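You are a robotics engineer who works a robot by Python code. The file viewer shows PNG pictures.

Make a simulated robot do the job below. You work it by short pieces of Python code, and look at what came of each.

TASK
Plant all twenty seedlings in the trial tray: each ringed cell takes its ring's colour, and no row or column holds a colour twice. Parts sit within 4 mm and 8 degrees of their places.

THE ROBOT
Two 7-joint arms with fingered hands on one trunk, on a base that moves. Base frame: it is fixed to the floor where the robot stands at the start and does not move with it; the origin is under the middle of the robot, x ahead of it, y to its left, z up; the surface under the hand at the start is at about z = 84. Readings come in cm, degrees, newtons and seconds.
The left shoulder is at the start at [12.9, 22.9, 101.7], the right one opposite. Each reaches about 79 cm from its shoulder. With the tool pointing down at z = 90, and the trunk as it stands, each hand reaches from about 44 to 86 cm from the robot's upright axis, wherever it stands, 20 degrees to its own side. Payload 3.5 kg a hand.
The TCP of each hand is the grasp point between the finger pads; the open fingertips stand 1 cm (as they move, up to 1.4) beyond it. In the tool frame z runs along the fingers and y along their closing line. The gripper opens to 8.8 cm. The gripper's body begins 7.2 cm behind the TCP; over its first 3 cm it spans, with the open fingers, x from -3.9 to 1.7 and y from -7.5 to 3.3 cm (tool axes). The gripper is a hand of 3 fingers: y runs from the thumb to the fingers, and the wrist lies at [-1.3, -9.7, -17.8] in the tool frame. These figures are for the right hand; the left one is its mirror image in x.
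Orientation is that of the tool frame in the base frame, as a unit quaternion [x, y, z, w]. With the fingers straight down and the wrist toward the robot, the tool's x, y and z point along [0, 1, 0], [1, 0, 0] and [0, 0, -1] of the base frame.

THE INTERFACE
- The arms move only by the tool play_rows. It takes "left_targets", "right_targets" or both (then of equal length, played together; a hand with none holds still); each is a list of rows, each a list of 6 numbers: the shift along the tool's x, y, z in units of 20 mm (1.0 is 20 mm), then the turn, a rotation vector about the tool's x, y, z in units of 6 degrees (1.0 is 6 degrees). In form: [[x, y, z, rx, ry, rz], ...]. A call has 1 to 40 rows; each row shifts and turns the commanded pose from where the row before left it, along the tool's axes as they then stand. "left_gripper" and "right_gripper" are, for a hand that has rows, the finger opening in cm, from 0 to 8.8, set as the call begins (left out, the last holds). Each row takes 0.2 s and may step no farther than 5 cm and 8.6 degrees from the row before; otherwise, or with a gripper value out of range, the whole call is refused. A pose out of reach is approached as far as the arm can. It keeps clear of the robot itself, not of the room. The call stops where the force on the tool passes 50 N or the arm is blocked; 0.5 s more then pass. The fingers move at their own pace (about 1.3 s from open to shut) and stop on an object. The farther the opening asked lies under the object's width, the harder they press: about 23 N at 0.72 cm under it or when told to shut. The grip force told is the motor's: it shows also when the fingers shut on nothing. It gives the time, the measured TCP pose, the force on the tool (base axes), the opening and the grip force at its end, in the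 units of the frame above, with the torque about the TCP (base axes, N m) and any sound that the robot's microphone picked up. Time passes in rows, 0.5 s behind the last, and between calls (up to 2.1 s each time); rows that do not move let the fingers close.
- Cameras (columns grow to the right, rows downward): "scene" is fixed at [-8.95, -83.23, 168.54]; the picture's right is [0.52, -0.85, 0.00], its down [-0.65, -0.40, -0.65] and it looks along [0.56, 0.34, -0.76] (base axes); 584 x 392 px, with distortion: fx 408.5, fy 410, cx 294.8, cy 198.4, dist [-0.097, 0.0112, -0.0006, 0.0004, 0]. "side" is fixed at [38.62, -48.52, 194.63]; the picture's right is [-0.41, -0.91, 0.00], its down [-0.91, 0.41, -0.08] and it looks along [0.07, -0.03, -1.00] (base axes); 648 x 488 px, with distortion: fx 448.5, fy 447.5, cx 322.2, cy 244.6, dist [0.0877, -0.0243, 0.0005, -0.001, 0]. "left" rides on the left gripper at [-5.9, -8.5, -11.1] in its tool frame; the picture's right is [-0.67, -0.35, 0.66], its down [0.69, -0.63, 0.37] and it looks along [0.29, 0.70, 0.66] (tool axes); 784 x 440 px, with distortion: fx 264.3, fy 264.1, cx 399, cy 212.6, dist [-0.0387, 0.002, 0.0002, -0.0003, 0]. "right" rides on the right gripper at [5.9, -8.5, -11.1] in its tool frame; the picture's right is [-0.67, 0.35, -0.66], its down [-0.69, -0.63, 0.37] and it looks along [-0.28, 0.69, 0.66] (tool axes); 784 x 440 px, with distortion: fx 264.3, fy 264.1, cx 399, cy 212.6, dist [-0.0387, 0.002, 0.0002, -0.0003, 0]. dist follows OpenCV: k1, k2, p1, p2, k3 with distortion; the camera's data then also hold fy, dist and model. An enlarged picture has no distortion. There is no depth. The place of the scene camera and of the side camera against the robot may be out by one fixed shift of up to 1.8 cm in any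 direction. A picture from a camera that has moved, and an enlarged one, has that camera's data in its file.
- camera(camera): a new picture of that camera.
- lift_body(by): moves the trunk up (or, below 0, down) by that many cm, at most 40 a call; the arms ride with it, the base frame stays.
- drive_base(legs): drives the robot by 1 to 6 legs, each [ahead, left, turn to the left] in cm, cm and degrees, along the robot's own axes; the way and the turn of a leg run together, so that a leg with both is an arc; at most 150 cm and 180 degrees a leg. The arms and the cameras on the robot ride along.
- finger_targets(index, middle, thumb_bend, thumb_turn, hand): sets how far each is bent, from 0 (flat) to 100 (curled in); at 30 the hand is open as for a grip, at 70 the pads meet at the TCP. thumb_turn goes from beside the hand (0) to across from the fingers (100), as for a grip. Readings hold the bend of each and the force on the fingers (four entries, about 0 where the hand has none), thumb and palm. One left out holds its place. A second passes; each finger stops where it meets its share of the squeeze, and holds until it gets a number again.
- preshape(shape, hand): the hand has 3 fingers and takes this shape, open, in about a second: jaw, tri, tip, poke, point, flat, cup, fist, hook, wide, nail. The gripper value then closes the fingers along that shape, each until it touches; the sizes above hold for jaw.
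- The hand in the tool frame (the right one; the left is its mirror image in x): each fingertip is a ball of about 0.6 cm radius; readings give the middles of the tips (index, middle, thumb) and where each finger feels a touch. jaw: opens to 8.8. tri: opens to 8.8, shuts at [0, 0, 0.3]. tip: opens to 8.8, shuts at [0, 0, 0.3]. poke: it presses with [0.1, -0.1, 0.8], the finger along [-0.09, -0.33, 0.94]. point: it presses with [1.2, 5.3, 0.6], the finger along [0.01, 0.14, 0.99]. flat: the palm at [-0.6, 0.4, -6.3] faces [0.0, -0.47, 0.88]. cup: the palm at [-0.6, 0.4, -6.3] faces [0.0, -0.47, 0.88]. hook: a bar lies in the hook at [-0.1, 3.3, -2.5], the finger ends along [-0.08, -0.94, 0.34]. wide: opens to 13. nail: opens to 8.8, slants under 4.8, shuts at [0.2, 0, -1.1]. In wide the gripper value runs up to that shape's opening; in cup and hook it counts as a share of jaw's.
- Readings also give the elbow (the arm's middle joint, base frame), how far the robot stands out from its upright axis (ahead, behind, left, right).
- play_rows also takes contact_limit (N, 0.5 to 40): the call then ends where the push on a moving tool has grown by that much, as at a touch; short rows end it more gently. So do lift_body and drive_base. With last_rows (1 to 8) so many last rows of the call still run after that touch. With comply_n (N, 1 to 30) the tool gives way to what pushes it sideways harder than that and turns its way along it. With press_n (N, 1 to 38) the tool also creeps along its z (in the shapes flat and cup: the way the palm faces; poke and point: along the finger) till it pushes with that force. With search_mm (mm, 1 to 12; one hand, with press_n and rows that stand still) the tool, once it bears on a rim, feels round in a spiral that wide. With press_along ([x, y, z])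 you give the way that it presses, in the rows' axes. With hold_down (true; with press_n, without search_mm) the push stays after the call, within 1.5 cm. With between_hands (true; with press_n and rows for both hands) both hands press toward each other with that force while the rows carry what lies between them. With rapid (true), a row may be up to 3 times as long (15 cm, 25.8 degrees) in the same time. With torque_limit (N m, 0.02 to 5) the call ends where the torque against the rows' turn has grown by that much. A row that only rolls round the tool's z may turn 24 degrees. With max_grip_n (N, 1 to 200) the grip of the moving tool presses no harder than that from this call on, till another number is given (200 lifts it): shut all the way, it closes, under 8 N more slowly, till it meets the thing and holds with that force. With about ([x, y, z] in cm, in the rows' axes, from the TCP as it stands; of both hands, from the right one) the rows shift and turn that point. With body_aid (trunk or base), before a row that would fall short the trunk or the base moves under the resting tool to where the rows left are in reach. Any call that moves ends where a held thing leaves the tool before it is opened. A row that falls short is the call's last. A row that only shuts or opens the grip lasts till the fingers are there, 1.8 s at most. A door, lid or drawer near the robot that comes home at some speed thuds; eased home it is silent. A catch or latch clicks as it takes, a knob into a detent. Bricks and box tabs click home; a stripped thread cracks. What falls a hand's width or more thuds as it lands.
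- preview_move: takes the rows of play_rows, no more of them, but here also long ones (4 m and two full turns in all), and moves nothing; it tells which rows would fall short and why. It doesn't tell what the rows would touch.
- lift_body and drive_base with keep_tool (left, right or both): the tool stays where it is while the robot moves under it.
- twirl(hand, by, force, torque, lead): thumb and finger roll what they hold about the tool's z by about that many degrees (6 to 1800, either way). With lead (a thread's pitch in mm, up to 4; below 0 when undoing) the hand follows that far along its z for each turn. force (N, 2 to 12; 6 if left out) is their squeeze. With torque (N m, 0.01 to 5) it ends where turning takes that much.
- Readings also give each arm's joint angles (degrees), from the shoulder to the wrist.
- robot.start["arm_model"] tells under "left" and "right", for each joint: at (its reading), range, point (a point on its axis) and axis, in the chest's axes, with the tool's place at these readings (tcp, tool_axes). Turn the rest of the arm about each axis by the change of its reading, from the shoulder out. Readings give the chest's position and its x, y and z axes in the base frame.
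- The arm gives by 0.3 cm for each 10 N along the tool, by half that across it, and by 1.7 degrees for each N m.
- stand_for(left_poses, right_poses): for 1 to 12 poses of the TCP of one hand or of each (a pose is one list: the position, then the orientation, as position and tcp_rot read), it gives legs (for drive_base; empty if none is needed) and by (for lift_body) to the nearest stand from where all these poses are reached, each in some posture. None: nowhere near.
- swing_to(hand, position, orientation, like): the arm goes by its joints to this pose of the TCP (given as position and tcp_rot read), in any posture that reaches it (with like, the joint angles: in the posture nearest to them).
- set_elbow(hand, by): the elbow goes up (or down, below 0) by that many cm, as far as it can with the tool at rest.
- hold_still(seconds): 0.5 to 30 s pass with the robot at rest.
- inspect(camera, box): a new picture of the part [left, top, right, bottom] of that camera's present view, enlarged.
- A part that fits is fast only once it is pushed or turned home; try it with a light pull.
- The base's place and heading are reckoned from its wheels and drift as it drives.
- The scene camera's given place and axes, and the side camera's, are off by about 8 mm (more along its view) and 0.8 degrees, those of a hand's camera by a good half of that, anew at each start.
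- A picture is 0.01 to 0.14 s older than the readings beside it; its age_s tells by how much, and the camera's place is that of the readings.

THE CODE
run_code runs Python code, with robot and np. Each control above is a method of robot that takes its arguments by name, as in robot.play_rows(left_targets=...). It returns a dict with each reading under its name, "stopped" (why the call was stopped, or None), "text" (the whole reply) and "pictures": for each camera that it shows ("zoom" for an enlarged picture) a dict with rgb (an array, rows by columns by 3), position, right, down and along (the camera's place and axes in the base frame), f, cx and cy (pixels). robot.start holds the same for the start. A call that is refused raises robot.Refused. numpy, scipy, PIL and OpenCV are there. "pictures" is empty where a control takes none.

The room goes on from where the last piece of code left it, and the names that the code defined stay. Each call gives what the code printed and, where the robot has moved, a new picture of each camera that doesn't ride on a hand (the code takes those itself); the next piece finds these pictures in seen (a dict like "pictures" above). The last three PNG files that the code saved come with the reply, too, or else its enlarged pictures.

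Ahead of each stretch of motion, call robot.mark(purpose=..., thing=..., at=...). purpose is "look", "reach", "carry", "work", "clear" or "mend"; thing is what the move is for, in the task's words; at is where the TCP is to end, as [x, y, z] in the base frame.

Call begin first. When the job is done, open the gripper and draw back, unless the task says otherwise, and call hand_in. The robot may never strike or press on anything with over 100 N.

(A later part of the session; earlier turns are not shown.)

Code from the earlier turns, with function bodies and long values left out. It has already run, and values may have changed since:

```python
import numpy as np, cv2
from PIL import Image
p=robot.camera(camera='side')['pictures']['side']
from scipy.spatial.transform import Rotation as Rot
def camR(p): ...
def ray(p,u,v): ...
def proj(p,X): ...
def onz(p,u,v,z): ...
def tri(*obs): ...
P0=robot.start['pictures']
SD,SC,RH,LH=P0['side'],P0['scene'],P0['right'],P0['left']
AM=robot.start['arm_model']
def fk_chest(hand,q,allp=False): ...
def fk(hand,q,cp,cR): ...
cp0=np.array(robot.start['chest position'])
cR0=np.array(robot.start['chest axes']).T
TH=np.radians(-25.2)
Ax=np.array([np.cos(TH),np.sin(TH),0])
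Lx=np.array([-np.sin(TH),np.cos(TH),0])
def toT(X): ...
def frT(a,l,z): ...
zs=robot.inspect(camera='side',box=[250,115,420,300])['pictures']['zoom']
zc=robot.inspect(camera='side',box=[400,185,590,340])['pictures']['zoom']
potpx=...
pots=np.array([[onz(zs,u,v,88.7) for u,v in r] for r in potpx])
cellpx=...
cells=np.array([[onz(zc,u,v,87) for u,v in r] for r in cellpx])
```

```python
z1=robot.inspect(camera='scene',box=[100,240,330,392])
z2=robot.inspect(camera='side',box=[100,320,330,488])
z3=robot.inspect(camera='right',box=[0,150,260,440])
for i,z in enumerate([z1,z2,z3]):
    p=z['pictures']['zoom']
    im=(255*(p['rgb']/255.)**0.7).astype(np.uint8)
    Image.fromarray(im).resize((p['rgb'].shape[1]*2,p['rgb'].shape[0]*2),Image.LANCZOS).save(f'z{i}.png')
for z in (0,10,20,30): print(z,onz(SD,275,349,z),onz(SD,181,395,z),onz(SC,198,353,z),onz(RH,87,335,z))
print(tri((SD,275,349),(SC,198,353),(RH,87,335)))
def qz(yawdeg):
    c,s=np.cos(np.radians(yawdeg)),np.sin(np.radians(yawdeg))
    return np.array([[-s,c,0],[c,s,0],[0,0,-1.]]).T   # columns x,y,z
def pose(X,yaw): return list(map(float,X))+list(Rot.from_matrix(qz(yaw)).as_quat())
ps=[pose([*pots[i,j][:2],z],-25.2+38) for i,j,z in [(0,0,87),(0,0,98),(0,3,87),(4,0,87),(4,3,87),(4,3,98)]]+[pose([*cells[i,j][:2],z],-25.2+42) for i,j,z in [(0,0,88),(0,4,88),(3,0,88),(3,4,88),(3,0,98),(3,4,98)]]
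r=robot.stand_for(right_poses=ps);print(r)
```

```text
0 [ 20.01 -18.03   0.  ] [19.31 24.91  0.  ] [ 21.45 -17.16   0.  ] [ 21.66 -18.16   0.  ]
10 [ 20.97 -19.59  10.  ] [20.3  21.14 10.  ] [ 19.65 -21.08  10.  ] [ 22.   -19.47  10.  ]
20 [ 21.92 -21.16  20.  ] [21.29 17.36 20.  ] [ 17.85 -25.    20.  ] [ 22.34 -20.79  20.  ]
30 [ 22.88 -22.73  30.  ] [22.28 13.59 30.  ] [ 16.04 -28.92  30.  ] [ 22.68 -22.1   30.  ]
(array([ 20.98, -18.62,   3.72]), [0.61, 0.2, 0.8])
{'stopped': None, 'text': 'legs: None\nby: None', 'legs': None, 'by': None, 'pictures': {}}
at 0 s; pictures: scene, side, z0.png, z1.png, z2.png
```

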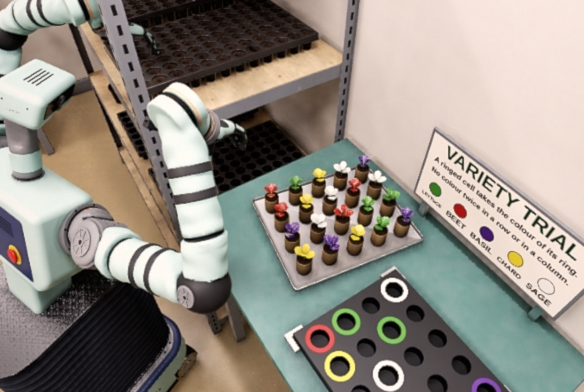

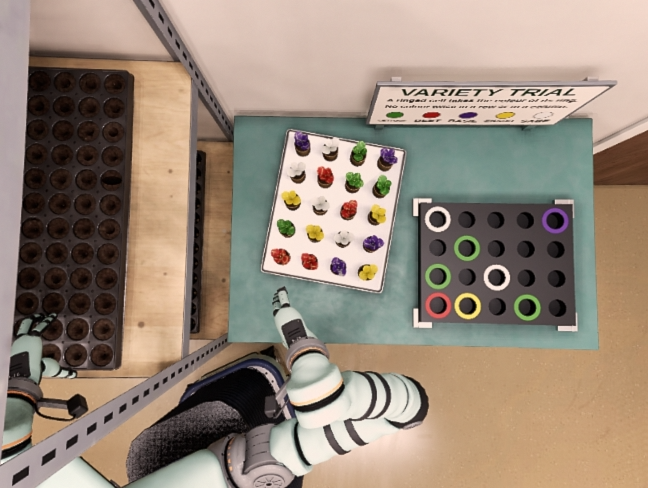

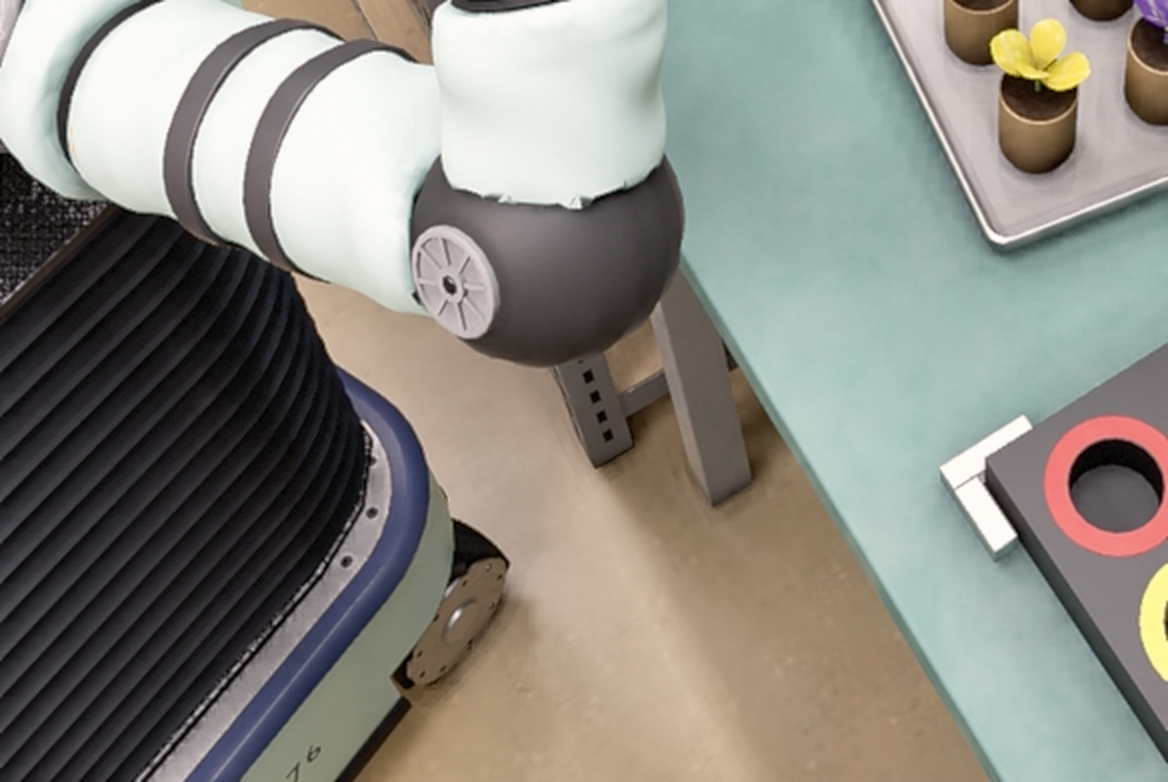

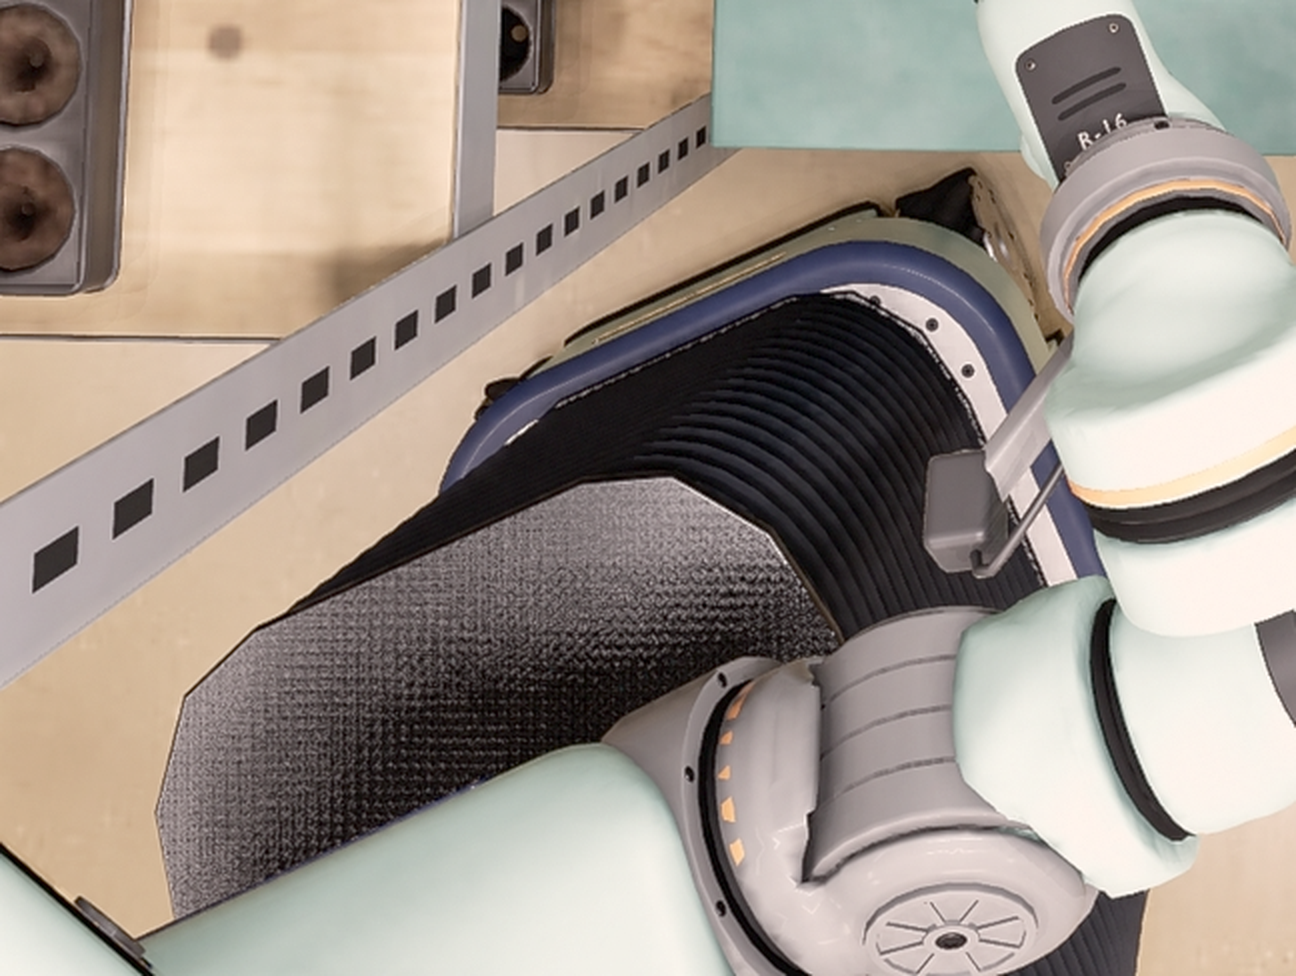

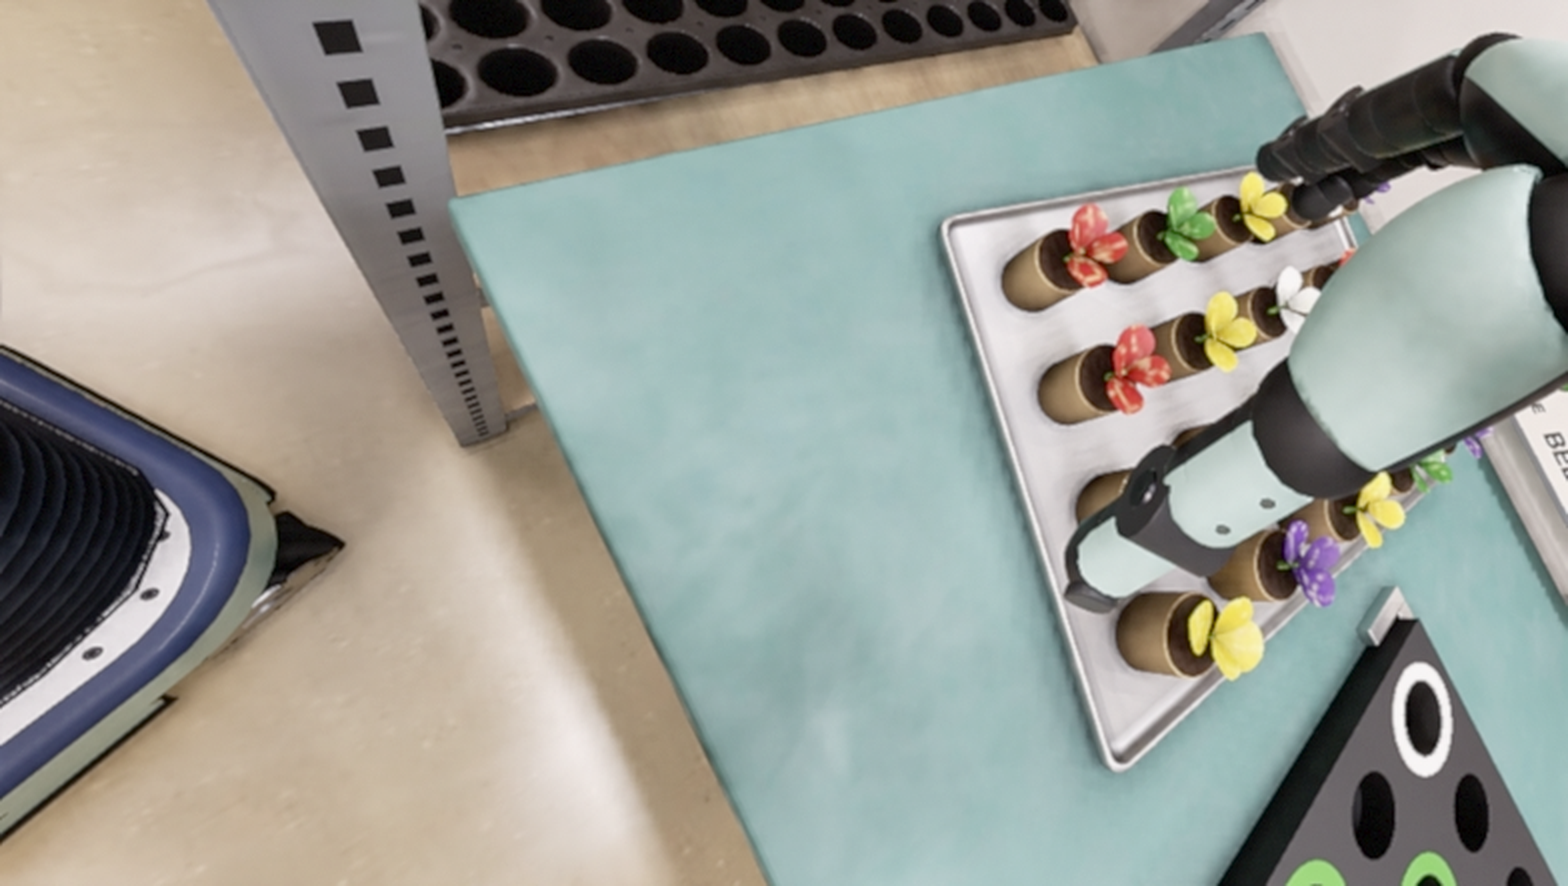

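```python
import time
def rodr(a,t):
    K=np.array([[0,-a[2],a[1]],[a[2],0,-a[0]],[-a[1],a[0],0]]);return np.eye(3)+np.sin(t)*K+(1-np.cos(t))*K@K
MD={h:dict(ax=np.array(AM[h]['axis'])/np.linalg.norm(AM[h]['axis'],axis=1)[:,None],pt=np.array(AM[h]['point']),at=np.array(AM[h]['at']),tcp=np.array(AM[h]['tcp']),Rt=Rot.from_matrix(np.array(AM[h]['tool_axes']).T).as_matrix(),rg=np.array(AM[h]['range'])) for h in AM}
def fkc(h,q):
    m=MD[h];R=np.eye(3);t=np.zeros(3);pts=np.zeros((7,3));axs=np.zeros((7,3));dq=np.radians(q-m['at'])
    for i in range(7):
        p=m['pt'][i];pts[i]=R@p+t;axs[i]=R@m['ax'][i];Ri=rodr(m['ax'][i],dq[i]);t=t+R@(p-Ri@p);R=R@Ri
    return R@m['tcp']+t,R@m['Rt'],pts,axs
def ik(h,X,Rw,q0,cp,cR,it=60,center=0.0):
    Xc=cR.T@(X-cp);Rc=cR.T@Rw;q=np.array(q0,float);rg=MD[h]['rg'];mid=rg.mean(1);hw=(rg[:,1]-rg[:,0])/2
    for k in range(it):
        T,Rt,pts,axs=fkc(h,q);e=np.r_[Xc-T,20*cv2.Rodrigues(Rc@Rt.T)[0].ravel()]
        J=np.r_[np.cross(axs,T-pts).T,20*axs.T]
        Ji=J.T@np.linalg.inv(J@J.T+1.0*np.eye(6));dq=np.degrees(Ji@e)
        if center and k<it-8:
            u=(q-mid)/hw;dq+=(np.eye(7)-np.linalg.pinv(J)@J)@(-center*u**5*1.0)
        n=np.abs(dq).max()
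        if n>15:dq*=15/n
        q=np.clip(q+dq,rg[:,0],rg[:,1])
        if not center and np.linalg.norm(e)<0.02:break
    T,Rt,pts,axs=fkc(h,q);e=np.r_[Xc-T,20*cv2.Rodrigues(Rc@Rt.T)[0].ravel()]
    return q,np.linalg.norm(e),pts@cR.T+cp,np.minimum(q-rg[:,0],rg[:,1]-q).min()
qR0=np.array(robot.start['right_joint angles']);qL0=np.array(robot.start['left_joint angles'])
rng=np.random.default_rng(0)
def allik(h,X,Rw,cp,cR,n=25):
    out=[];rg=MD[h]['rg']
    for k in range(n):
        q,e,pts,m=ik(h,X,Rw,rng.uniform(rg[:,0],rg[:,1]),cp,cR,center=15)
        if e<0.1 and not any(np.abs(q-o[0]).max()<12 for o in out): out.append((q,m,pts))
    return out
t=time.time()
for X,yaw in [((55,-25,88),0),((55,-25,88),40),((45,-45,88),40),((45,-45,88),-45),((75,0,88),35)]:
    print(X,yaw)
    for q,m,pts in allik('right',np.array(X,float),qz(yaw),cp0,cR0): print('   ',q.round(0),round(m),'elbow',pts[3].round(0),'wrist',pts[5].round(0))
print(time.time()-t)
```

```text
(55, -25, 88) 0
    [ 111.   91.  -83.  125. -131.   77. -135.] 19 elbow [ 28. -49. 108.] wrist [ 45. -26. 106.]
    [ -21.  136.   41.  117. -112.   53. -125.] 11 elbow [ 25. -44. 116.] wrist [ 45. -26. 106.]
    [-27. 134.  49. 117.  95. -57.  83.] 13 elbow [ 25. -45. 115.] wrist [ 45. -26. 106.]
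    [ 74.  82. -36. 124.  96. -99.  90.] 20 elbow [ 29. -49. 100.] wrist [ 45. -26. 106.]
    [105.  91. -76. 125.  93. -80.  89.] 19 elbow [ 28. -49. 107.] wrist [ 45. -26. 106.]
(55, -25, 88) 40
    [137. -11. 118. 115.  70. 122.  26.] 12 elbow [ 37.  -6. 108.] wrist [ 48. -32. 106.]
    [-13. 139.  24. 108. -46.  30. 151.] 8 elbow [ 25. -43. 118.] wrist [ 48. -32. 106.]
    [  57.   69.  -10.  113. -129.   99.  155.] 17 elbow [ 29. -48.  92.] wrist [ 48. -32. 106.]
    [ 59.  75. -16. 113. 112. -91.  33.] 31 elbow [ 28. -49.  95.] wrist [ 48. -32. 106.]
    [100.  95. -74. 115. 115. -58.  21.] 29 elbow [ 26. -50. 107.] wrist [ 48. -32. 106.]
    [ -9. 146.  15. 108. -24.  26. 136.] 1 elbow [ 25. -40. 120.] wrist [ 48. -32. 106.]
    [ 85.  92. -55. 115. 115. -64.  24.] 29 elbow [ 26. -50. 105.] wrist [ 48. -32. 106.]
(45, -45, 88) 40
    [ -1.  80.  42. 106. 134. -96.   1.] 30 elbow [ 12. -54.  95.] wrist [ 38. -52. 106.]
    [114. 126. -99. 110. 145. -65. -25.] 19 elbow [ 10. -52. 108.] wrist [ 38. -52. 106.]
    [138.  29. 116. 109.  47. 121.  -4.] 31 elbow [ 40. -25. 115.] wrist [ 38. -52. 106.]
    [  -5.   83.   44.  106. -100.   92.  124.] 38 elbow [ 11. -54.  96.] wrist [ 38. -52. 106.]
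    [ 97. 126. -86. 110. -62.  61. 117.] 21 elbow [ 10. -52. 110.] wrist [ 38. -52. 106.]
(45, -45, 88) -45
    [107.  -5.  86. 133.  82. 109.  90.] 11 elbow [ 42. -12.  96.] wrist [ 37. -39. 106.]
    [  78.  124.  -60.  132. -132.   83. -117.] 12 elbow [ 12. -51. 112.] wrist [ 37. -39. 106.]
    [  64.  127.  -49.  131. -128.   77. -113.] 13 elbow [ 12. -50. 114.] wrist [ 37. -39. 106.]
    [ -33.   98.   60.  126. -145.  102. -129.] 18 elbow [ 12. -53. 105.] wrist [ 37. -39. 106.]
    [ 54. 129. -41. 131.  96. -72. 110.] 13 elbow [ 12. -49. 115.] wrist [ 37. -39. 106.]
    [  44.  134.  -34.  130. -119.   64. -106.] 13 elbow [ 12. -47. 118.] wrist [ 37. -39. 106.]
    [ -20.   96.   50.  127.  100. -107.  115.] 17 elbow [ 13. -54. 103.] wrist [ 37. -39. 106.]
    [ 102.   -4.   81.  133.  -23. -116.  -14.] 11 elbow [ 42. -13.  94.] wrist [ 37. -39. 106.]
    [118.  -5.  96. 133. -38. -95. -32.] 11 elbow [ 41. -11. 101.] wrist [ 37. -39. 106.]
(75, 0, 88) 35
    [ 99.   4.   9.  42.  45. -98.  16.] 27 elbow [ 42. -15.  95.] wrist [ 68.  -7. 106.]
    [122. -12.  99.  43. -35. -83. -19.] 11 elbow [ 39.  -7. 102.] wrist [ 68.  -7. 106.]
    [116. -12.  80.  43. 109.  90. 115.] 11 elbow [ 40.  -8. 100.] wrist [ 68.  -7. 106.]
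    [106.  24. -48.  42.  90. -80.  25.] 40 elbow [ 44. -21. 100.] wrist [ 68.  -7. 106.]
    [101.  16. -24.  42.  72. -90.  23.] 39 elbow [ 44. -19.  97.] wrist [ 68.  -7. 106.]
    [ 109.   26.  -59.   42. -124.   75.  163.] 9 elbow [ 44. -22. 101.] wrist [ 68.  -7. 106.]
    [103.  -5.  37.  42.  20. -99.   5.] 18 elbow [ 41. -11.  96.] wrist [ 68.  -7. 106.]
7.054855585098267
at 0 s; pictures: none, as the robot has not moved
```

```python
potsT=toT(pots);cellsT=toT(cells)
def wrist(X,yaw): return np.array(X)+qz(yaw)@np.array([-1.3,-9.7,-17.8])
# shoulder-wrist distance vs elbow angle
for j4 in (2,20,30,40,60,100,120,130,140,144):
    q=qR0.copy();q[3]=j4;T,Rt,pts,axs=fkc('right',q);w=T+Rt@np.array([-1.3,-9.7,-17.8])
    A=np.zeros((3,3));b=np.zeros(3)
    for i in range(3):M=np.eye(3)-np.outer(axs[i],axs[i]);A+=M;b+=M@pts[i]
    s=np.linalg.solve(A+1e-3*np.eye(3),b+1e-3*pts[1]);print(j4,np.linalg.norm(w-pts[1]).round(1),end='; ')
print()
best=[]
for sa in np.arange(14,32,1.):
  for sl in np.arange(-62,-25,1.):
    s=np.array([sa,sl,101.7]);w=[]
    for P,ys,zz in [(potsT.reshape(-1,3),(35.7,-54.3),87.5),(cellsT.reshape(-1,3),(45,-45),87.5)]:
        for p in P:
            w.append(max(min(d-25,60.5-d) for d in [np.linalg.norm(wrist([p[0],p[1],zz],y)-s) for y in ys]))
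    best.append((min(w),sa,sl))
best.sort(reverse=True);print(best[:12])
for ps in ([pose([*pots[i,j][:2],z],-25.2+35.7) for i,j,z in [(0,0,87),(0,3,87),(4,0,87),(4,3,87)]]+[pose([*cells[i,j][:2],88],-25.2+y) for i,j,y in [(0,0,45),(0,4,-45),(3,0,45),(3,4,-45)]],
           [pose([*pots[i,j][:2],z],-25.2+35.7) for i,j,z in [(0,0,87),(0,3,87),(4,0,87),(4,3,87)]]+[pose([*cells[i,j][:2],88],-25.2+y) for i,j,y in [(0,0,45),(0,4,0),(3,0,45),(3,4,0)]],
           [pose([*pots[i,j][:2],z],-25.2+35.7) for i,j,z in [(0,0,87),(0,3,87),(4,0,87),(4,3,87)]],
           [pose([*cells[i,j][:2],88],-25.2+y) for i,j,y in [(0,0,45),(0,4,45),(3,0,45),(3,4,45)]]):
    print(robot.stand_for(right_poses=ps)['text'])
for z in (65,70,75,80): print(z,[onz(SD,u,v,z)[:2] for u,v in [(130,455),(143,430),(203,404),(222,403),(240,415),(250,435)]])
```

```text
2 58.8; 20 58.8; 30 58.2; 40 57.1; 60 53.7; 100 42.2; 120 34.4; 130 30.1; 140 25.6; 144 23.7; 
[(np.float64(3.353048127717681), np.float64(24.0), np.float64(-35.0)), (np.float64(3.2749476129842883), np.float64(25.0), np.float64(-42.0)), (np.float64(3.0499278105315852), np.float64(24.0), np.float64(-38.0)), (np.float64(3.0487293001304714), np.float64(25.0), np.float64(-41.0)), (np.float64(3.035200268615206), np.float64(24.0), np.float64(-39.0)), (np.float64(3.031600540927954), np.float64(24.0), np.float64(-36.0)), (np.float64(2.916720337910995), np.float64(24.0), np.float64(-34.0)), (np.float64(2.852694964007), np.float64(24.0), np.float64(-40.0)), (np.float64(2.830235547250396), np.float64(25.0), np.float64(-33.0)), (np.float64(2.8074419801633894), np.float64(24.0), np.float64(-37.0)), (np.float64(2.787120165095743), np.float64(25.0), np.float64(-34.0)), (np.float64(2.698133414656624), np.float64(25.0), np.float64(-40.0))]
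legs: [[7.5, -30.0, 0.0]]
by: 20.0
legs: [[0.0, -30.0, 0.0]]
by: 10.0
legs: [[0.0, -22.5, 0.0], [0.0, 0.0, 30.0]]
by: 10.0
legs: [[-22.5, -52.5, 0.0]]
by: 0.0
65 [array([17.07, 18.58]), array([21.6 , 13.11]), array([20.95, -4.15]), array([18.97, -8.99]), array([ 13.91, -12.24]), array([  7.9 , -12.67])]
70 [array([17.9 , 15.99]), array([22.25, 10.73]), array([21.63, -5.86]), array([ 19.72, -10.51]), array([ 14.87, -13.64]), array([  9.08, -14.06])]
75 [array([18.73, 13.4 ]), array([22.91,  8.36]), array([22.31, -7.57]), array([ 20.48, -12.04]), array([ 15.82, -15.04]), array([ 10.27, -15.44])]
80 [array([19.56, 10.82]), array([23.57,  5.98]), array([22.99, -9.29]), array([ 21.24, -13.56]), array([ 16.77, -16.44]), array([ 11.45, -16.82])]
at 0 s; pictures: scene, side
```

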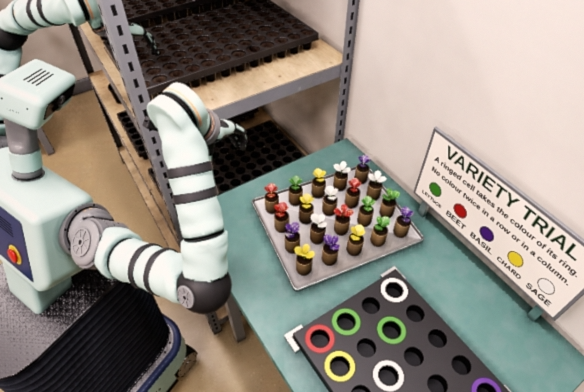

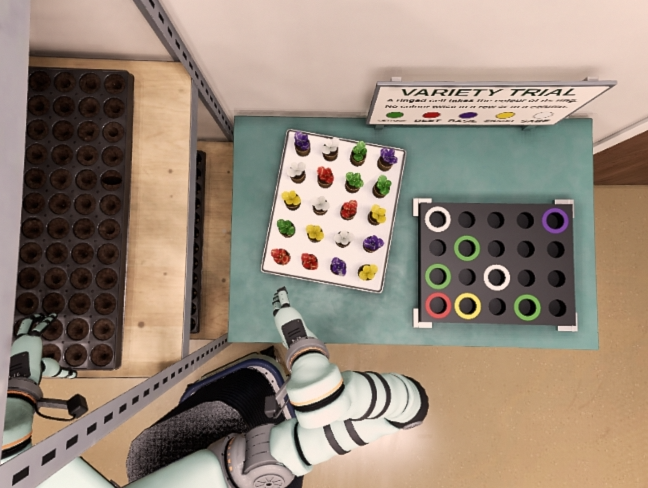

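```python
from scipy.spatial.transform import Slerp
ST=dict(robot.start)
def upd(r):
    global ST
    if 'right_position' in r: ST=r
    return r
def cur(h='right'): return np.array(ST[h+'_position'],float),Rot.from_quat(ST[h+'_tcp_rot']).as_matrix()
def torows(p0,R0,ps,Rs):
    rows=[]
    for p,R in zip(ps,Rs):
        rows.append([float(v) for v in np.r_[R0.T@(p-p0)/2,np.degrees(Rot.from_matrix(R0.T@R).as_rotvec())/6]]);p0,R0=p,R
    return rows
def ease(n):
    t=np.arange(1,n+1)/n; return 0.5*t+0.5*(3*t*t-2*t**3)
def line(p0,R0,p1,R1,step=3.5,rstep=6.,nmin=1):
    ang=np.degrees(Rot.from_matrix(R0.T@R1).magnitude())
    n=max(nmin,int(np.ceil(max(np.linalg.norm(p1-p0)/step,ang/rstep))));s=ease(n)
    sl=Slerp([0,1],Rot.from_matrix([R0,R1]))
    return [p0+(p1-p0)*k for k in s],[sl(min(k,1)).as_matrix() for k in s]
pl,Rl=cur('left')
for tgt,yaw in [((30,35,116),0),((32,38,112),0),((30,35,116),-25),((28,36,118),-40),((33,42,108),20)]:
    ps,Rs=line(pl,Rl,np.array(tgt,float),qz(yaw))
    print(tgt,yaw,robot.preview_move(left_targets=torows(pl,Rl,ps,Rs))['text'])
    q=qL0.copy();mm=[]
    for p,R in zip(ps,Rs):
        q,e,pts,m=ik('left',p,R,q,cp0,cR0,it=20,center=3);mm.append((round(e,1),round(m)))
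    print('   ',q.round(0),pts[3].round(0),max(mm),min(m for e,m in mm))
```

```text
(30, 35, 116) 0 left hand would fall short: row 8, 9, 10, 11, 12, 13 (row 8: joint 1, 5 at its end (1 is at the shoulder); short by 1.6 cm and 0.0 degrees; the last pose is in reach with the trunk moved by -5.0 cm; with body_aid the robot looks for a place from which the rows are in reach)
left fingertips at the last pose, as now bent (base frame): [[34.8, 34.6, 115.9], [34.9, 36.0, 115.8], [24.9, 35.2, 116.0]]
    [  99.  128.  -13.  113.  164. -134.   85.] [  7.  50. 112.] (np.float64(15.6), 0) 0
(32, 38, 112) 0 left hand would fall short: row 11, 12, 13, 14 (row 11: joint 1, 5 at its end (1 is at the shoulder); short by 3.5 cm and 0.0 degrees; another posture of the arm reaches the last pose; with body_aid the robot looks for a place from which the rows are in reach)
left fingertips at the last pose, as now bent (base frame): [[36.8, 37.6, 111.9], [36.9, 39.0, 111.8], [26.9, 38.2, 112.0]]
    [ 119.  130.  -40.  120.  164. -126.   75.] [  6.  51. 109.] (np.float64(2.8), 0) 0
(30, 35, 116) -25 left hand would fall short: row 9, 10, 11, 12, 13 (row 9: joint 1, 5 at its end (1 is at the shoulder); short by 2.1 cm and 1.0 degrees; another posture of the arm reaches the last pose; with body_aid the robot looks for a place from which the rows are in reach)
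left fingertips at the last pose, as now bent (base frame): [[34.1, 32.6, 115.9], [34.8, 33.8, 115.8], [25.4, 37.3, 116.0]]
    [ 112.  125.  -26.  109.  164. -134.   64.] [  9.  51. 111.] (np.float64(10.9), 0) 0
(28, 36, 118) -40 left hand would fall short: row 8, 9, 10, 11, 12, 13 (row 8: joint 1, 5 at its end (1 is at the shoulder); short by 2.0 cm and 2.0 degrees; another posture of the arm reaches the last pose; with body_aid the robot looks for a place from which the rows are in reach)
left fingertips at the last pose, as now bent (base frame): [[31.3, 32.6, 117.9], [32.3, 33.6, 117.8], [24.1, 39.4, 118.0]]
    [  88.  143.  -18.   95.  164. -129.   31.] [  1.  46. 115.] (np.float64(22.5), 0) 0
(33, 42, 108) 20 left hand would fall short: row 12 (row 12: joint 1, 5 at its end (1 is at the shoulder); short by 2.4 cm and 1.0 degrees; another posture of the arm reaches the last pose; with body_aid the robot looks for a place from which the rows are in reach)
left fingertips at the last pose, as now bent (base frame): [[37.7, 43.3, 107.9], [37.3, 44.7, 107.8], [28.2, 40.4, 108.0]]
    [ 122.  135.  -51.  126.  152. -124.   87.] [  4.  51. 108.] (np.float64(0.6), 0) 0
at 0 s; pictures: scene, side
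```

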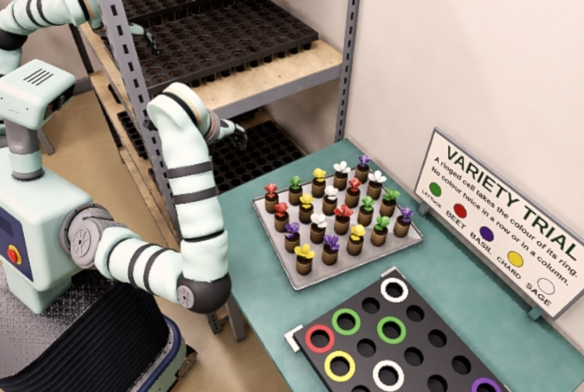

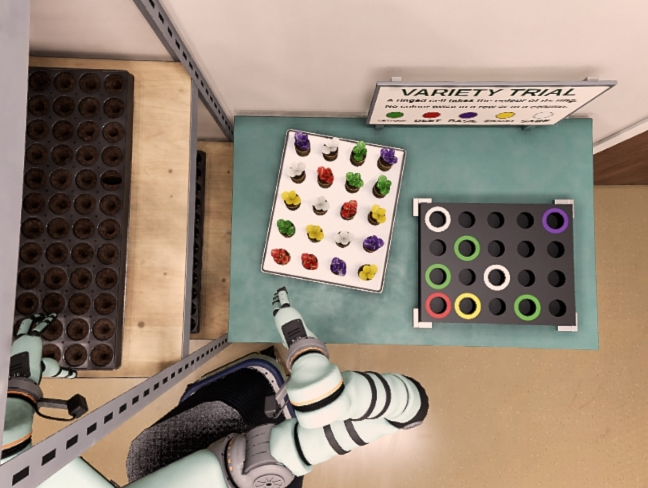

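```python
from scipy.interpolate import PchipInterpolator
def spline(wps,step=3.5,rstep=6.):
    # wps: list of (pos, yaw); smooth path through them
    W=np.array([[*p,y] for p,y in wps],float)
    d=np.r_[0,np.cumsum(np.maximum(np.linalg.norm(np.diff(W[:,:3],axis=0),axis=1)/step,np.abs(np.diff(W[:,3]))/rstep))]
    f=PchipInterpolator(d,W);n=int(np.ceil(d[-1]));V=f(ease(n)*d[-1])
    return [v[:3] for v in V],[qz(v[3]) for v in V]
for wps in ([(pl,0),((43,12,116),0),((39,28,104),0),((32,42,94),10)],
            [(pl,0),((43,12,116),0),((39,28,104),5),((30,44,94),25)],
            [(pl,0),((43,12,116),-5),((39,28,106),-5),((34,40,100),0)]):
    ps,Rs=spline(wps)
    print(robot.preview_move(left_targets=torows(pl,Rl,ps,Rs))['text'])
    q=qL0.copy();mm=[]
    for p,R in zip(ps,Rs):
        q,e,pts,m=ik('left',p,R,q,cp0,cR0,it=20,center=3);mm.append((round(e,1),round(m)))
    print('   ',q.round(0),pts[3].round(0),max(mm),min(m for e,m in mm))
    print(toT(np.array(ps))[::2].round(0).tolist())
```

```text
left hand would fall short: row 16, 17 (row 16: joint 2, 4 at its end (1 is at the shoulder); short by 2.5 cm and 2.0 degrees; another posture of the arm reaches the last pose; with body_aid the robot looks for a place from which the rows are in reach)
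left fingertips at the last pose, as now bent (base frame): [[36.9, 42.5, 94.0], [36.7, 43.9, 93.9], [27.0, 41.3, 94.1]]
    [133. 147. -84. 144. 125. -95.  58.] [  0.  50. 102.] (np.float64(3.8), 0) 0
[[43.0, 17.0, 118.0], [40.0, 21.0, 117.0], [36.0, 27.0, 117.0], [32.0, 32.0, 115.0], [27.0, 37.0, 109.0], [23.0, 42.0, 104.0], [19.0, 46.0, 100.0], [14.0, 49.0, 96.0], [11.0, 52.0, 94.0]]
left hand would fall short: row 14, 15, 16, 17 (row 14: joint 2, 4 at its end (1 is at the shoulder); short by 1.9 cm and 2.0 degrees; another posture of the arm reaches the last pose; with body_aid the robot looks for a place from which the rows are in reach)
left fingertips at the last pose, as now bent (base frame): [[34.6, 45.8, 94.0], [34.1, 47.1, 93.9], [25.4, 42.1, 94.0]]
    [ 136.  147.  -83.  144.  125. -108.   76.] [  1.  51. 101.] (np.float64(4.9), 0) 0
[[43.0, 17.0, 118.0], [40.0, 21.0, 117.0], [35.0, 27.0, 117.0], [31.0, 33.0, 114.0], [27.0, 38.0, 108.0], [22.0, 43.0, 103.0], [17.0, 47.0, 99.0], [12.0, 50.0, 96.0], [8.0, 53.0, 94.0]]
every row is in reach
left fingertips at the last pose, as now bent (base frame): [[38.8, 39.6, 99.9], [38.9, 41.0, 99.8], [28.9, 40.2, 100.0]]
    [126. 145. -70. 137. 139. -96.  53.] [  0.  50. 104.] (np.float64(0.0), 16) 2
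[[43.0, 17.0, 118.0], [40.0, 21.0, 117.0], [35.0, 27.0, 116.0], [31.0, 33.0, 114.0], [26.0, 39.0, 109.0], [22.0, 44.0, 105.0], [17.0, 48.0, 102.0], [14.0, 51.0, 100.0]]
at 0 s; pictures: scene, side
```

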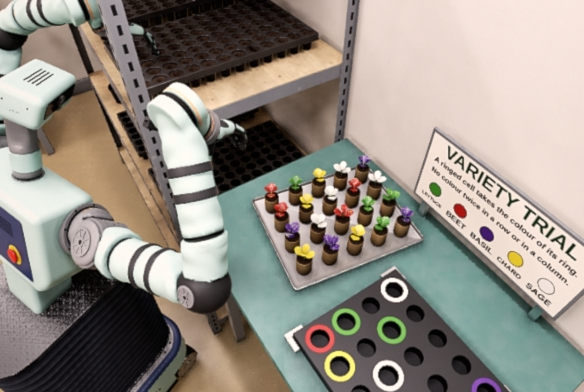

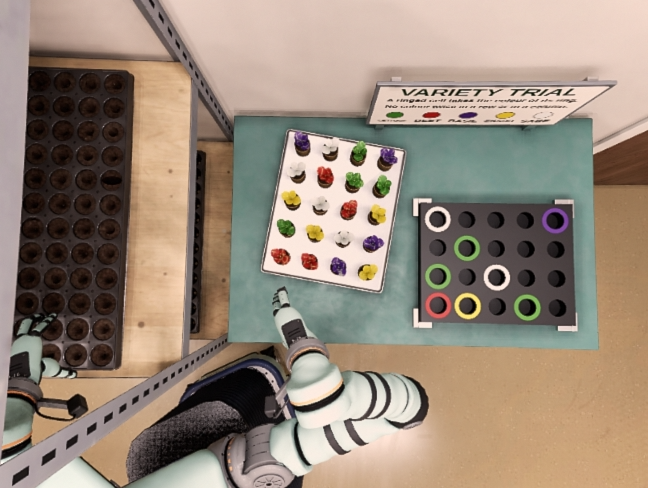

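```python
print('tray in shelf',tri((LH,585,338),(SD,119,369)))
wps=[(pl,0),((42.5,12,117.5),-5),((38.5,28,107),-5),((34,42,100),0)]
ps,Rs=spline(wps);rows=torows(pl,Rl,ps,Rs)
pv=robot.preview_move(left_targets=rows)['text'];print(pv)
if pv.startswith('every'):
    robot.mark(purpose='clear',thing='left hand out of the shelf',at=[34,42,100])
    r=upd(robot.play_rows(left_targets=rows));print(r['text'])
    if not r['stopped']:
        robot.mark(purpose='reach',thing='seedlings (raise the trunk)',at=[34.3,-40.4,124.6])
        r=upd(robot.lift_body(by=12));print(r['text'])
```

```text
tray in shelf (array([ 39.41,  -9.76, 113.12]), [0.25, 0.25])
every row is in reach
left fingertips at the last pose, as now bent (base frame): [[38.8, 41.7, 99.9], [38.9, 43.1, 99.8], [28.9, 42.2, 100.0]]
clock: 4.4
left_position: [33.85, 42.19, 100.26]
left_tcp_rot: [0.708, 0.706, 0.0, 0.0]
left_force: [0.5, -0.3, 0.6]
left_wrist_torque: [-0.05, -0.01, -0.01]
left_gripper_width: 8.77
left_grasp_force: 0.1
left_shape: jaw
left_bend: [30.0, 30.0, 30.0, 97.0]
left_finger forces: [0.0, 0.0, 0.1, 0.0, 0.1, 0.0]
left_fingertips: [[-0.49, 4.9, 0.21], [0.9, 5.0, 0.28], [-0.01, -5.06, 0.19]]
left_joint angles: [142.4, 144.5, -80.6, 133.4, 140.3, -109.4, 56.2]
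left_elbow: [2.24, 51.3, 100.91]
right_position: [34.3, -40.25, 112.57]
right_tcp_rot: [0.707, 0.707, 0.0, 0.0]
right_force: [-0.4, -0.3, 0.8]
right_wrist_torque: [-0.01, 0.03, 0.03]
right_gripper_width: 8.75
right_grasp_force: 0.1
right_shape: jaw
right_bend: [30.0, 30.0, 30.0, 97.0]
right_finger forces: [0.0, 0.0, 0.1, 0.2, 0.0, 0.1]
right_fingertips: [[0.52, 4.77, 0.19], [-0.88, 4.96, 0.36], [-0.01, -4.97, 0.12]]
right_joint angles: [-32.4, 99.5, 114.0, 109.3, 163.1, -141.7, 86.4]
right_elbow: [11.16, -53.18, 107.97]
left joints allow a turn about the tool's z of: [40.0, -100.0]
trunk travel left (down, up): [-8.9, 36.5]
robot x, y, heading: [0.16, 0.06, 0.2]
stands out: [40.7, 24.3, 58.1, 59.7]
chest position: [7.46, -0.08, 99.71]
chest axes: [[0.9396, 0.0, -0.3422], [0.0, 1.0, 0.0001], [0.3422, -0.0001, 0.9396]]
clock: 6.4
left_position: [34.0, 42.21, 112.1]
left_tcp_rot: [0.709, 0.705, 0.001, -0.004]
left_force: [-0.5, 0.5, 0.7]
left_wrist_torque: [0.01, 0.0, 0.0]
left_gripper_width: 8.77
left_grasp_force: 0.1
left_shape: jaw
left_bend: [30.0, 30.0, 30.0, 97.0]
left_finger forces: [0.0, 0.0, 0.0, 0.1, 0.1, 0.1]
left_fingertips: [[-0.49, 4.9, 0.21], [0.9, 5.0, 0.28], [-0.01, -5.06, 0.19]]
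left_joint angles: [73.3, 143.1, -54.9, 129.1, 134.9, -60.8, 29.5]
left_elbow: [-4.3, 46.51, 129.08]
right_position: [34.37, -40.39, 124.52]
right_tcp_rot: [0.707, 0.707, -0.001, 0.001]
right_force: [0.2, -0.1, 0.2]
right_wrist_torque: [0.01, 0.0, 0.0]
right_gripper_width: 8.75
right_grasp_force: 0.0
right_shape: jaw
right_bend: [30.0, 30.0, 30.0, 97.0]
right_finger forces: [0.1, 0.0, 0.0, 0.0, 0.0, 0.1]
right_fingertips: [[0.52, 4.77, 0.19], [-0.88, 4.96, 0.36], [-0.01, -4.97, 0.12]]
right_joint angles: [-15.0, 103.5, 76.9, 107.3, 148.6, -126.0, 73.6]
right_elbow: [7.72, -52.92, 122.04]
trunk travel left (down, up): [-20.9, 24.5]
robot x, y, heading: [0.16, 0.06, 0.2]
stands out: [40.8, 23.0, 53.4, 59.5]
chest position: [1.96, -0.02, 113.06]
chest axes: [[0.9869, 0.0001, -0.1613], [0.0, 1.0, 0.0004], [0.1613, -0.0004, 0.9869]]
at 6 s; pictures: scene, side
```

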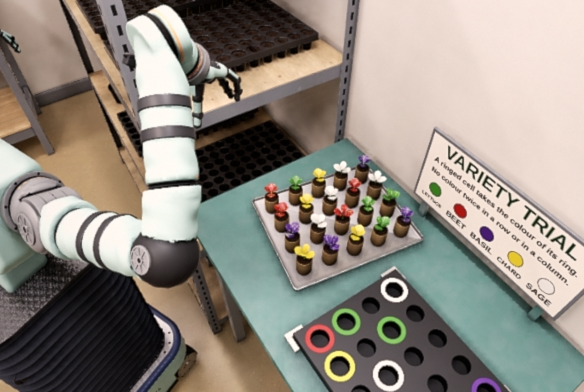

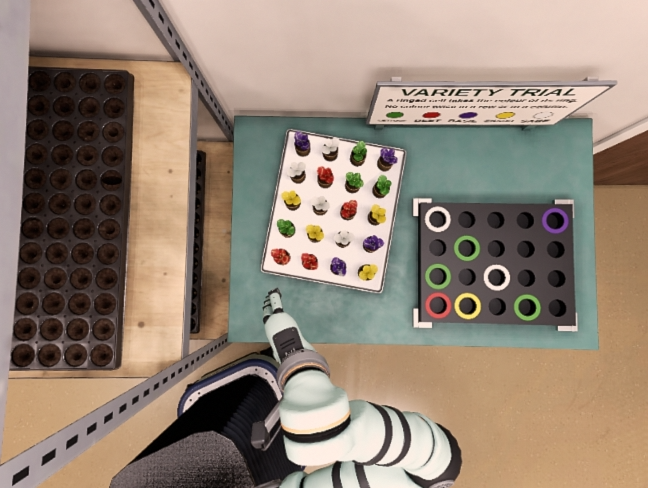

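```python
cp1=np.array(ST['chest position']);cR1=np.array(ST['chest axes']).T
q1=np.array(ST['right_joint angles'])
T,Rt,pts,_=fk('right',q1,cp1,cR1);print(T,pts)
def chest_at(a,l,phi):
    Rz=Rot.from_euler('z',phi,degrees=True).as_matrix();return np.array([a,l,0])+Rz@cp1,Rz@cR1
# table frame study, shoulder-wrist distance first
sh=np.array([6.5,-23.2,116.])
best=[]
for sa in np.arange(14,36,1.):
  for sl in np.arange(-62,-25,1.):
    s=np.array([sa,sl,116]);w=[]
    for P,ys in [(potsT.reshape(-1,3),(35.7,-54.3)),(cellsT.reshape(-1,3),(45,-45))]:
        for p in P:
            w.append(max(min(min(d-26,58.8-d) for d in [np.linalg.norm(wrist([p[0],p[1],zz],y)-s) for zz in (87.5,95)]) for y in ys))
    best.append((round(min(w),1),sa,sl))
best.sort(reverse=True);print(np.array(best[:15]))
qs=np.array([60,60,-20,90,100,-85,40.])
def study(a,l,phi,show=True):
    cp,cR=chest_at(a,l,phi);res=[]
    for nm,P,ys in [('pot',potsT[[0,0,4,4,4],[0,3,0,2,3]],(35.7,-9,-54.3)),('cell',cellsT[[0,0,0,3,3,3,3],[0,2,4,0,1,2,4]],(45,0,-45))]:
        for p in P:
            o=[]
            for y in ys:
                q,e,pts,m=ik('right',np.array([p[0],p[1],87.5]),qz(y),qs,cp,cR,it=40,center=10)
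                o.append(f"{y:5.0f}: e{e:4.1f} m{m:3.0f} j4 {q[3]:4.0f} ez{pts[3][2]:4.0f}")
            print(nm,p[:2].round(0),' | '.join(o))
study(14,-27,25.2)
print()
study(17,-19,0)
```

```text
[ 33.94 -40.11 124.72] [[  5.54 -17.15 112.53]
 [  5.04 -23.86 112.69]
 [  5.23 -32.64 114.82]
 [  7.39 -52.53 122.04]
 [ 13.15 -50.65 129.47]
 [ 24.17 -41.3  142.47]
 [ 27.51 -41.32 138.09]]
[[  1.5  26.  -42. ]
 [  1.4  25.  -35. ]
 [  1.3  25.  -39. ]
 [  1.2  25.  -40. ]
 [  1.1  26.  -41. ]
 [  1.   25.  -34. ]
 [  1.   25.  -36. ]
 [  1.   25.  -38. ]
 [  1.   25.  -41. ]
 [  1.   24.  -35. ]
 [  0.9  26.  -33. ]
 [  0.9  24.  -36. ]
 [  0.8  26.  -34. ]
 [  0.8  26.  -43. ]
 [  0.8  25.  -37. ]]
pot [ 88. -22.]    36: e 0.0 m 62 j4   64 ez 102 |    -9: e 0.0 m 61 j4   64 ez 104 |   -54: e 0.0 m 20 j4   22 ez 108
pot [ 84. -42.]    36: e 0.0 m 61 j4   83 ez 102 |    -9: e 0.0 m 52 j4   92 ez 105 |   -54: e 0.0 m 25 j4   80 ez 107
pot [ 61. -18.]    36: e 0.0 m 19 j4  125 ez 101 |    -9: e 0.0 m  3 j4  118 ez 115 |   -54: e 0.2 m  0 j4   99 ez 130
pot [ 59. -31.]    36: e 0.0 m  1 j4  143 ez 102 |    -9: e 0.0 m  1 j4  143 ez 111 |   -54: e 7.3 m  0 j4  127 ez 133
pot [ 58. -38.]    36: e 1.8 m  0 j4  144 ez 107 |    -9: e 4.3 m  0 j4  144 ez 106 |   -54: e11.5 m  0 j4  139 ez 127
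cell [ 70. -55.]    45: e 0.0 m 38 j4  106 ez 102 |     0: e 0.0 m 24 j4  120 ez 108 |   -45: e 0.0 m 23 j4  121 ez 114
cell [ 70. -69.]    45: e 0.0 m 48 j4   85 ez 100 |     0: e 0.0 m 40 j4  104 ez 101 |   -45: e 0.0 m 34 j4  110 ez 106
cell [ 70. -83.]    45: e 0.0 m 40 j4   42 ez 103 |     0: e 0.0 m 50 j4   76 ez 100 |   -45: e 0.0 m 46 j4   89 ez 102
cell [ 50. -55.]    45: e 0.0 m  0 j4  144 ez  97 |     0: e10.4 m  0 j4  144 ez  98 |   -45: e18.4 m  0 j4  144 ez 129
cell [ 50. -62.]    45: e 0.0 m 11 j4  133 ez  96 |     0: e 2.6 m  0 j4  144 ez  94 |   -45: e 7.8 m  0 j4  144 ez  99
cell [ 50. -69.]    45: e 0.0 m 25 j4  119 ez  97 |     0: e 0.0 m  8 j4  136 ez  93 |   -45: e 1.4 m  0 j4  144 ez  95
cell [ 50. -82.]    45: e 0.0 m 30 j4   86 ez 100 |     0: e 0.0 m 33 j4  107 ez  94 |   -45: e 0.0 m 23 j4  121 ez  93

pot [ 88. -22.]    36: e 0.0 m 31 j4   33 ez 106 |    -9: e 0.0 m 34 j4   37 ez 107 |   -54: e 3.6 m  0 j4    2 ez 111
pot [ 84. -42.]    36: e 0.0 m 58 j4   60 ez 102 |    -9: e 0.0 m 65 j4   73 ez 103 |   -54: e 0.0 m 49 j4   58 ez 104
pot [ 61. -18.]    36: e 0.0 m 26 j4  118 ez 100 |    -9: e 0.0 m 20 j4  113 ez 109 |   -54: e 0.1 m  0 j4   94 ez 128
pot [ 59. -31.]    36: e 0.0 m 11 j4  133 ez 100 |    -9: e 0.0 m 10 j4  134 ez 105 |   -54: e 3.7 m  0 j4  120 ez 132
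pot [ 58. -38.]    36: e 0.0 m  9 j4  135 ez 101 |    -9: e 0.0 m  4 j4  140 ez 103 |   -54: e 6.3 m  0 j4  130 ez 127
cell [ 70. -55.]    45: e 0.0 m 55 j4   89 ez 100 |     0: e 0.0 m 38 j4  106 ez 104 |   -45: e 0.0 m 38 j4  106 ez 105
cell [ 70. -69.]    45: e 0.0 m 50 j4   62 ez 101 |     0: e 0.0 m 58 j4   86 ez 104 |   -45: e 0.0 m 50 j4   94 ez 106
cell [ 70. -83.]    45: e 3.4 m  0 j4    2 ez 112 |     0: e 0.0 m 48 j4   50 ez 103 |   -45: e 0.0 m 65 j4   67 ez 106
cell [ 50. -55.]    45: e 0.0 m 15 j4  129 ez 102 |     0: e 0.0 m  1 j4  143 ez 106 |   -45: e 3.3 m  0 j4  144 ez 109
cell [ 50. -62.]    45: e 0.0 m 26 j4  118 ez 101 |     0: e 0.0 m 10 j4  134 ez 102 |   -45: e 0.0 m  3 j4  141 ez 110
cell [ 50. -69.]    45: e 0.0 m 39 j4  104 ez 101 |     0: e 0.0 m 22 j4  122 ez 100 |   -45: e 0.0 m 13 j4  131 ez 105
cell [ 50. -82.]    45: e 0.0 m 31 j4   66 ez 102 |     0: e 0.0 m 49 j4   91 ez 100 |   -45: e 0.0 m 38 j4  106 ez 102
at 6 s; pictures: none, as the robot has not moved
```

```python
def study2(a,l,phi):
    cp,cR=chest_at(a,l,phi);o=[]
    for nm,p,y in [('p00',potsT[0,0],30),('p40',potsT[4,0],36),('p42',potsT[4,2],36),('p43',potsT[4,3],40),('c04',cellsT[0,4],15),('c14',cellsT[1,4],40),('c03',cellsT[0,3],40),('c34',cellsT[3,4],45),('c30',cellsT[3,0],45),('c20',cellsT[2,0],45)]:
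        for z in (87.5,97):
            q,e,pts,m=ik('right',np.array([p[0],p[1],z]),qz(y),qs,cp,cR,it=40,center=10)
            o.append((f"{nm} " if z<90 else "/")+f"{q[3]:.0f}"+("!" if e>0.1 or m<5 else ""))
    print((a,l,phi),frT(a,l,0)[:2],' '.join(o))
for a,l,phi in [(9.3,-24.5,25.2),(9,-26,25.2),(8,-26,25.2),(10,-23,25.2),(8,-24,25.2),(7,-24,25.2),(13,-22,12),(12,-23,12)]: study2(a,l,phi)
cp,cR=chest_at(8.5,-25,25.2)
for nm,p,y in [('p00',potsT[0,0],30),('p03',potsT[0,3],36),('p40',potsT[4,0],36),('p43',potsT[4,3],40),('c04',cellsT[0,4],15),('c00',cellsT[0,0],45),('c34',cellsT[3,4],45),('c30',cellsT[3,0],45)]:
    q,e,pts,m=ik('right',np.array([p[0],p[1],87.5]),qz(y),qs,cp,cR,it=40,center=10);print(nm,q.round(0),pts[3].round(0))
```

```text
(9.3, -24.5, 25.2) [ -2.02 -26.13] p00 47 /51 p40 120 /123 p42 135 /137 p43 135 /137 c04 43 /46 c14 44 /46 c03 49 /51 c34 72 /74 c30 133 /135 c20 121 /123
(9, -26, 25.2) [ -2.93 -27.36] p00 42 /47 p40 118 /121 p42 134 /137 p43 135 /137 c04 49 /52 c14 50 /52 c03 54 /56 c34 76 /78 c30 135 /137 c20 123 /125
(8, -26, 25.2) [ -3.83 -26.93] p00 35 /40 p40 116 /119 p42 132 /134 p43 133 /135 c04 45 /48 c14 47 /49 c03 50 /52 c34 75 /77 c30 133 /135 c20 121 /123
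(10, -23, 25.2) [ -0.74 -25.07] p00 53 /56 p40 123 /126 p42 136 /139! p43 136 /138 c04 38 /41 c14 37 /41 c03 45 /48 c34 68 /70 c30 132 /134 c20 121 /123
(8, -24, 25.2) [ -2.98 -25.12] p00 39 /44 p40 118 /121 p42 132 /135 p43 133 /134 c04 34 /37 c14 35 /38 c03 41 /44 c34 68 /70 c30 130 /133 c20 118 /120
(7, -24, 25.2) [ -3.88 -24.7 ] p00 30 /37 p40 116 /119 p42 130 /133 p43 131 /132 c04 26 /31 c14 29 /33 c03 35 /39 c34 66 /68 c30 129 /131 c20 116 /118
(13, -22, 12) [  2.4  -25.44] p00 40 /45 p40 118 /121 p42 133 /136 p43 135 /137 c04 43 /46 c14 43 /46 c03 48 /51 c34 72 /73 c30 132 /134 c20 120 /122
(12, -23, 12) [  1.07 -25.92] p00 28 /36 p40 114 /117 p42 131 /134 p43 133 /136 c04 43 /47 c14 45 /48 c03 48 /51 c34 73 /75 c30 132 /134 c20 120 /122
p00 [ 70.  38. -30.  41.  70. -67.  21.] [ 54. -41. 105.]
p03 [ 45.  59. -12.  63.  89. -75.   4.] [ 50. -57. 102.]
p40 [ 53.  54. -46. 118.  67. -93.  83.] [ 51. -53. 101.]
p43 [ -2.  80.  -1. 134.  73. -65.  53.] [ 38. -70. 107.]
c04 [  6.  69.  42.  42. 100. -86. -25.] [ 38. -69. 104.]
c00 [ -0.  69.  19.  91. 107. -77.  -7.] [ 37. -70. 102.]
c34 [ -29.   52.   67.   72.  131. -116.  -35.] [ 22. -72. 100.]
c30 [-34.  41.  47. 133. 106. -89.   2.] [ 17. -70.  97.]
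at 6 s; pictures: none, as the robot has not moved
```

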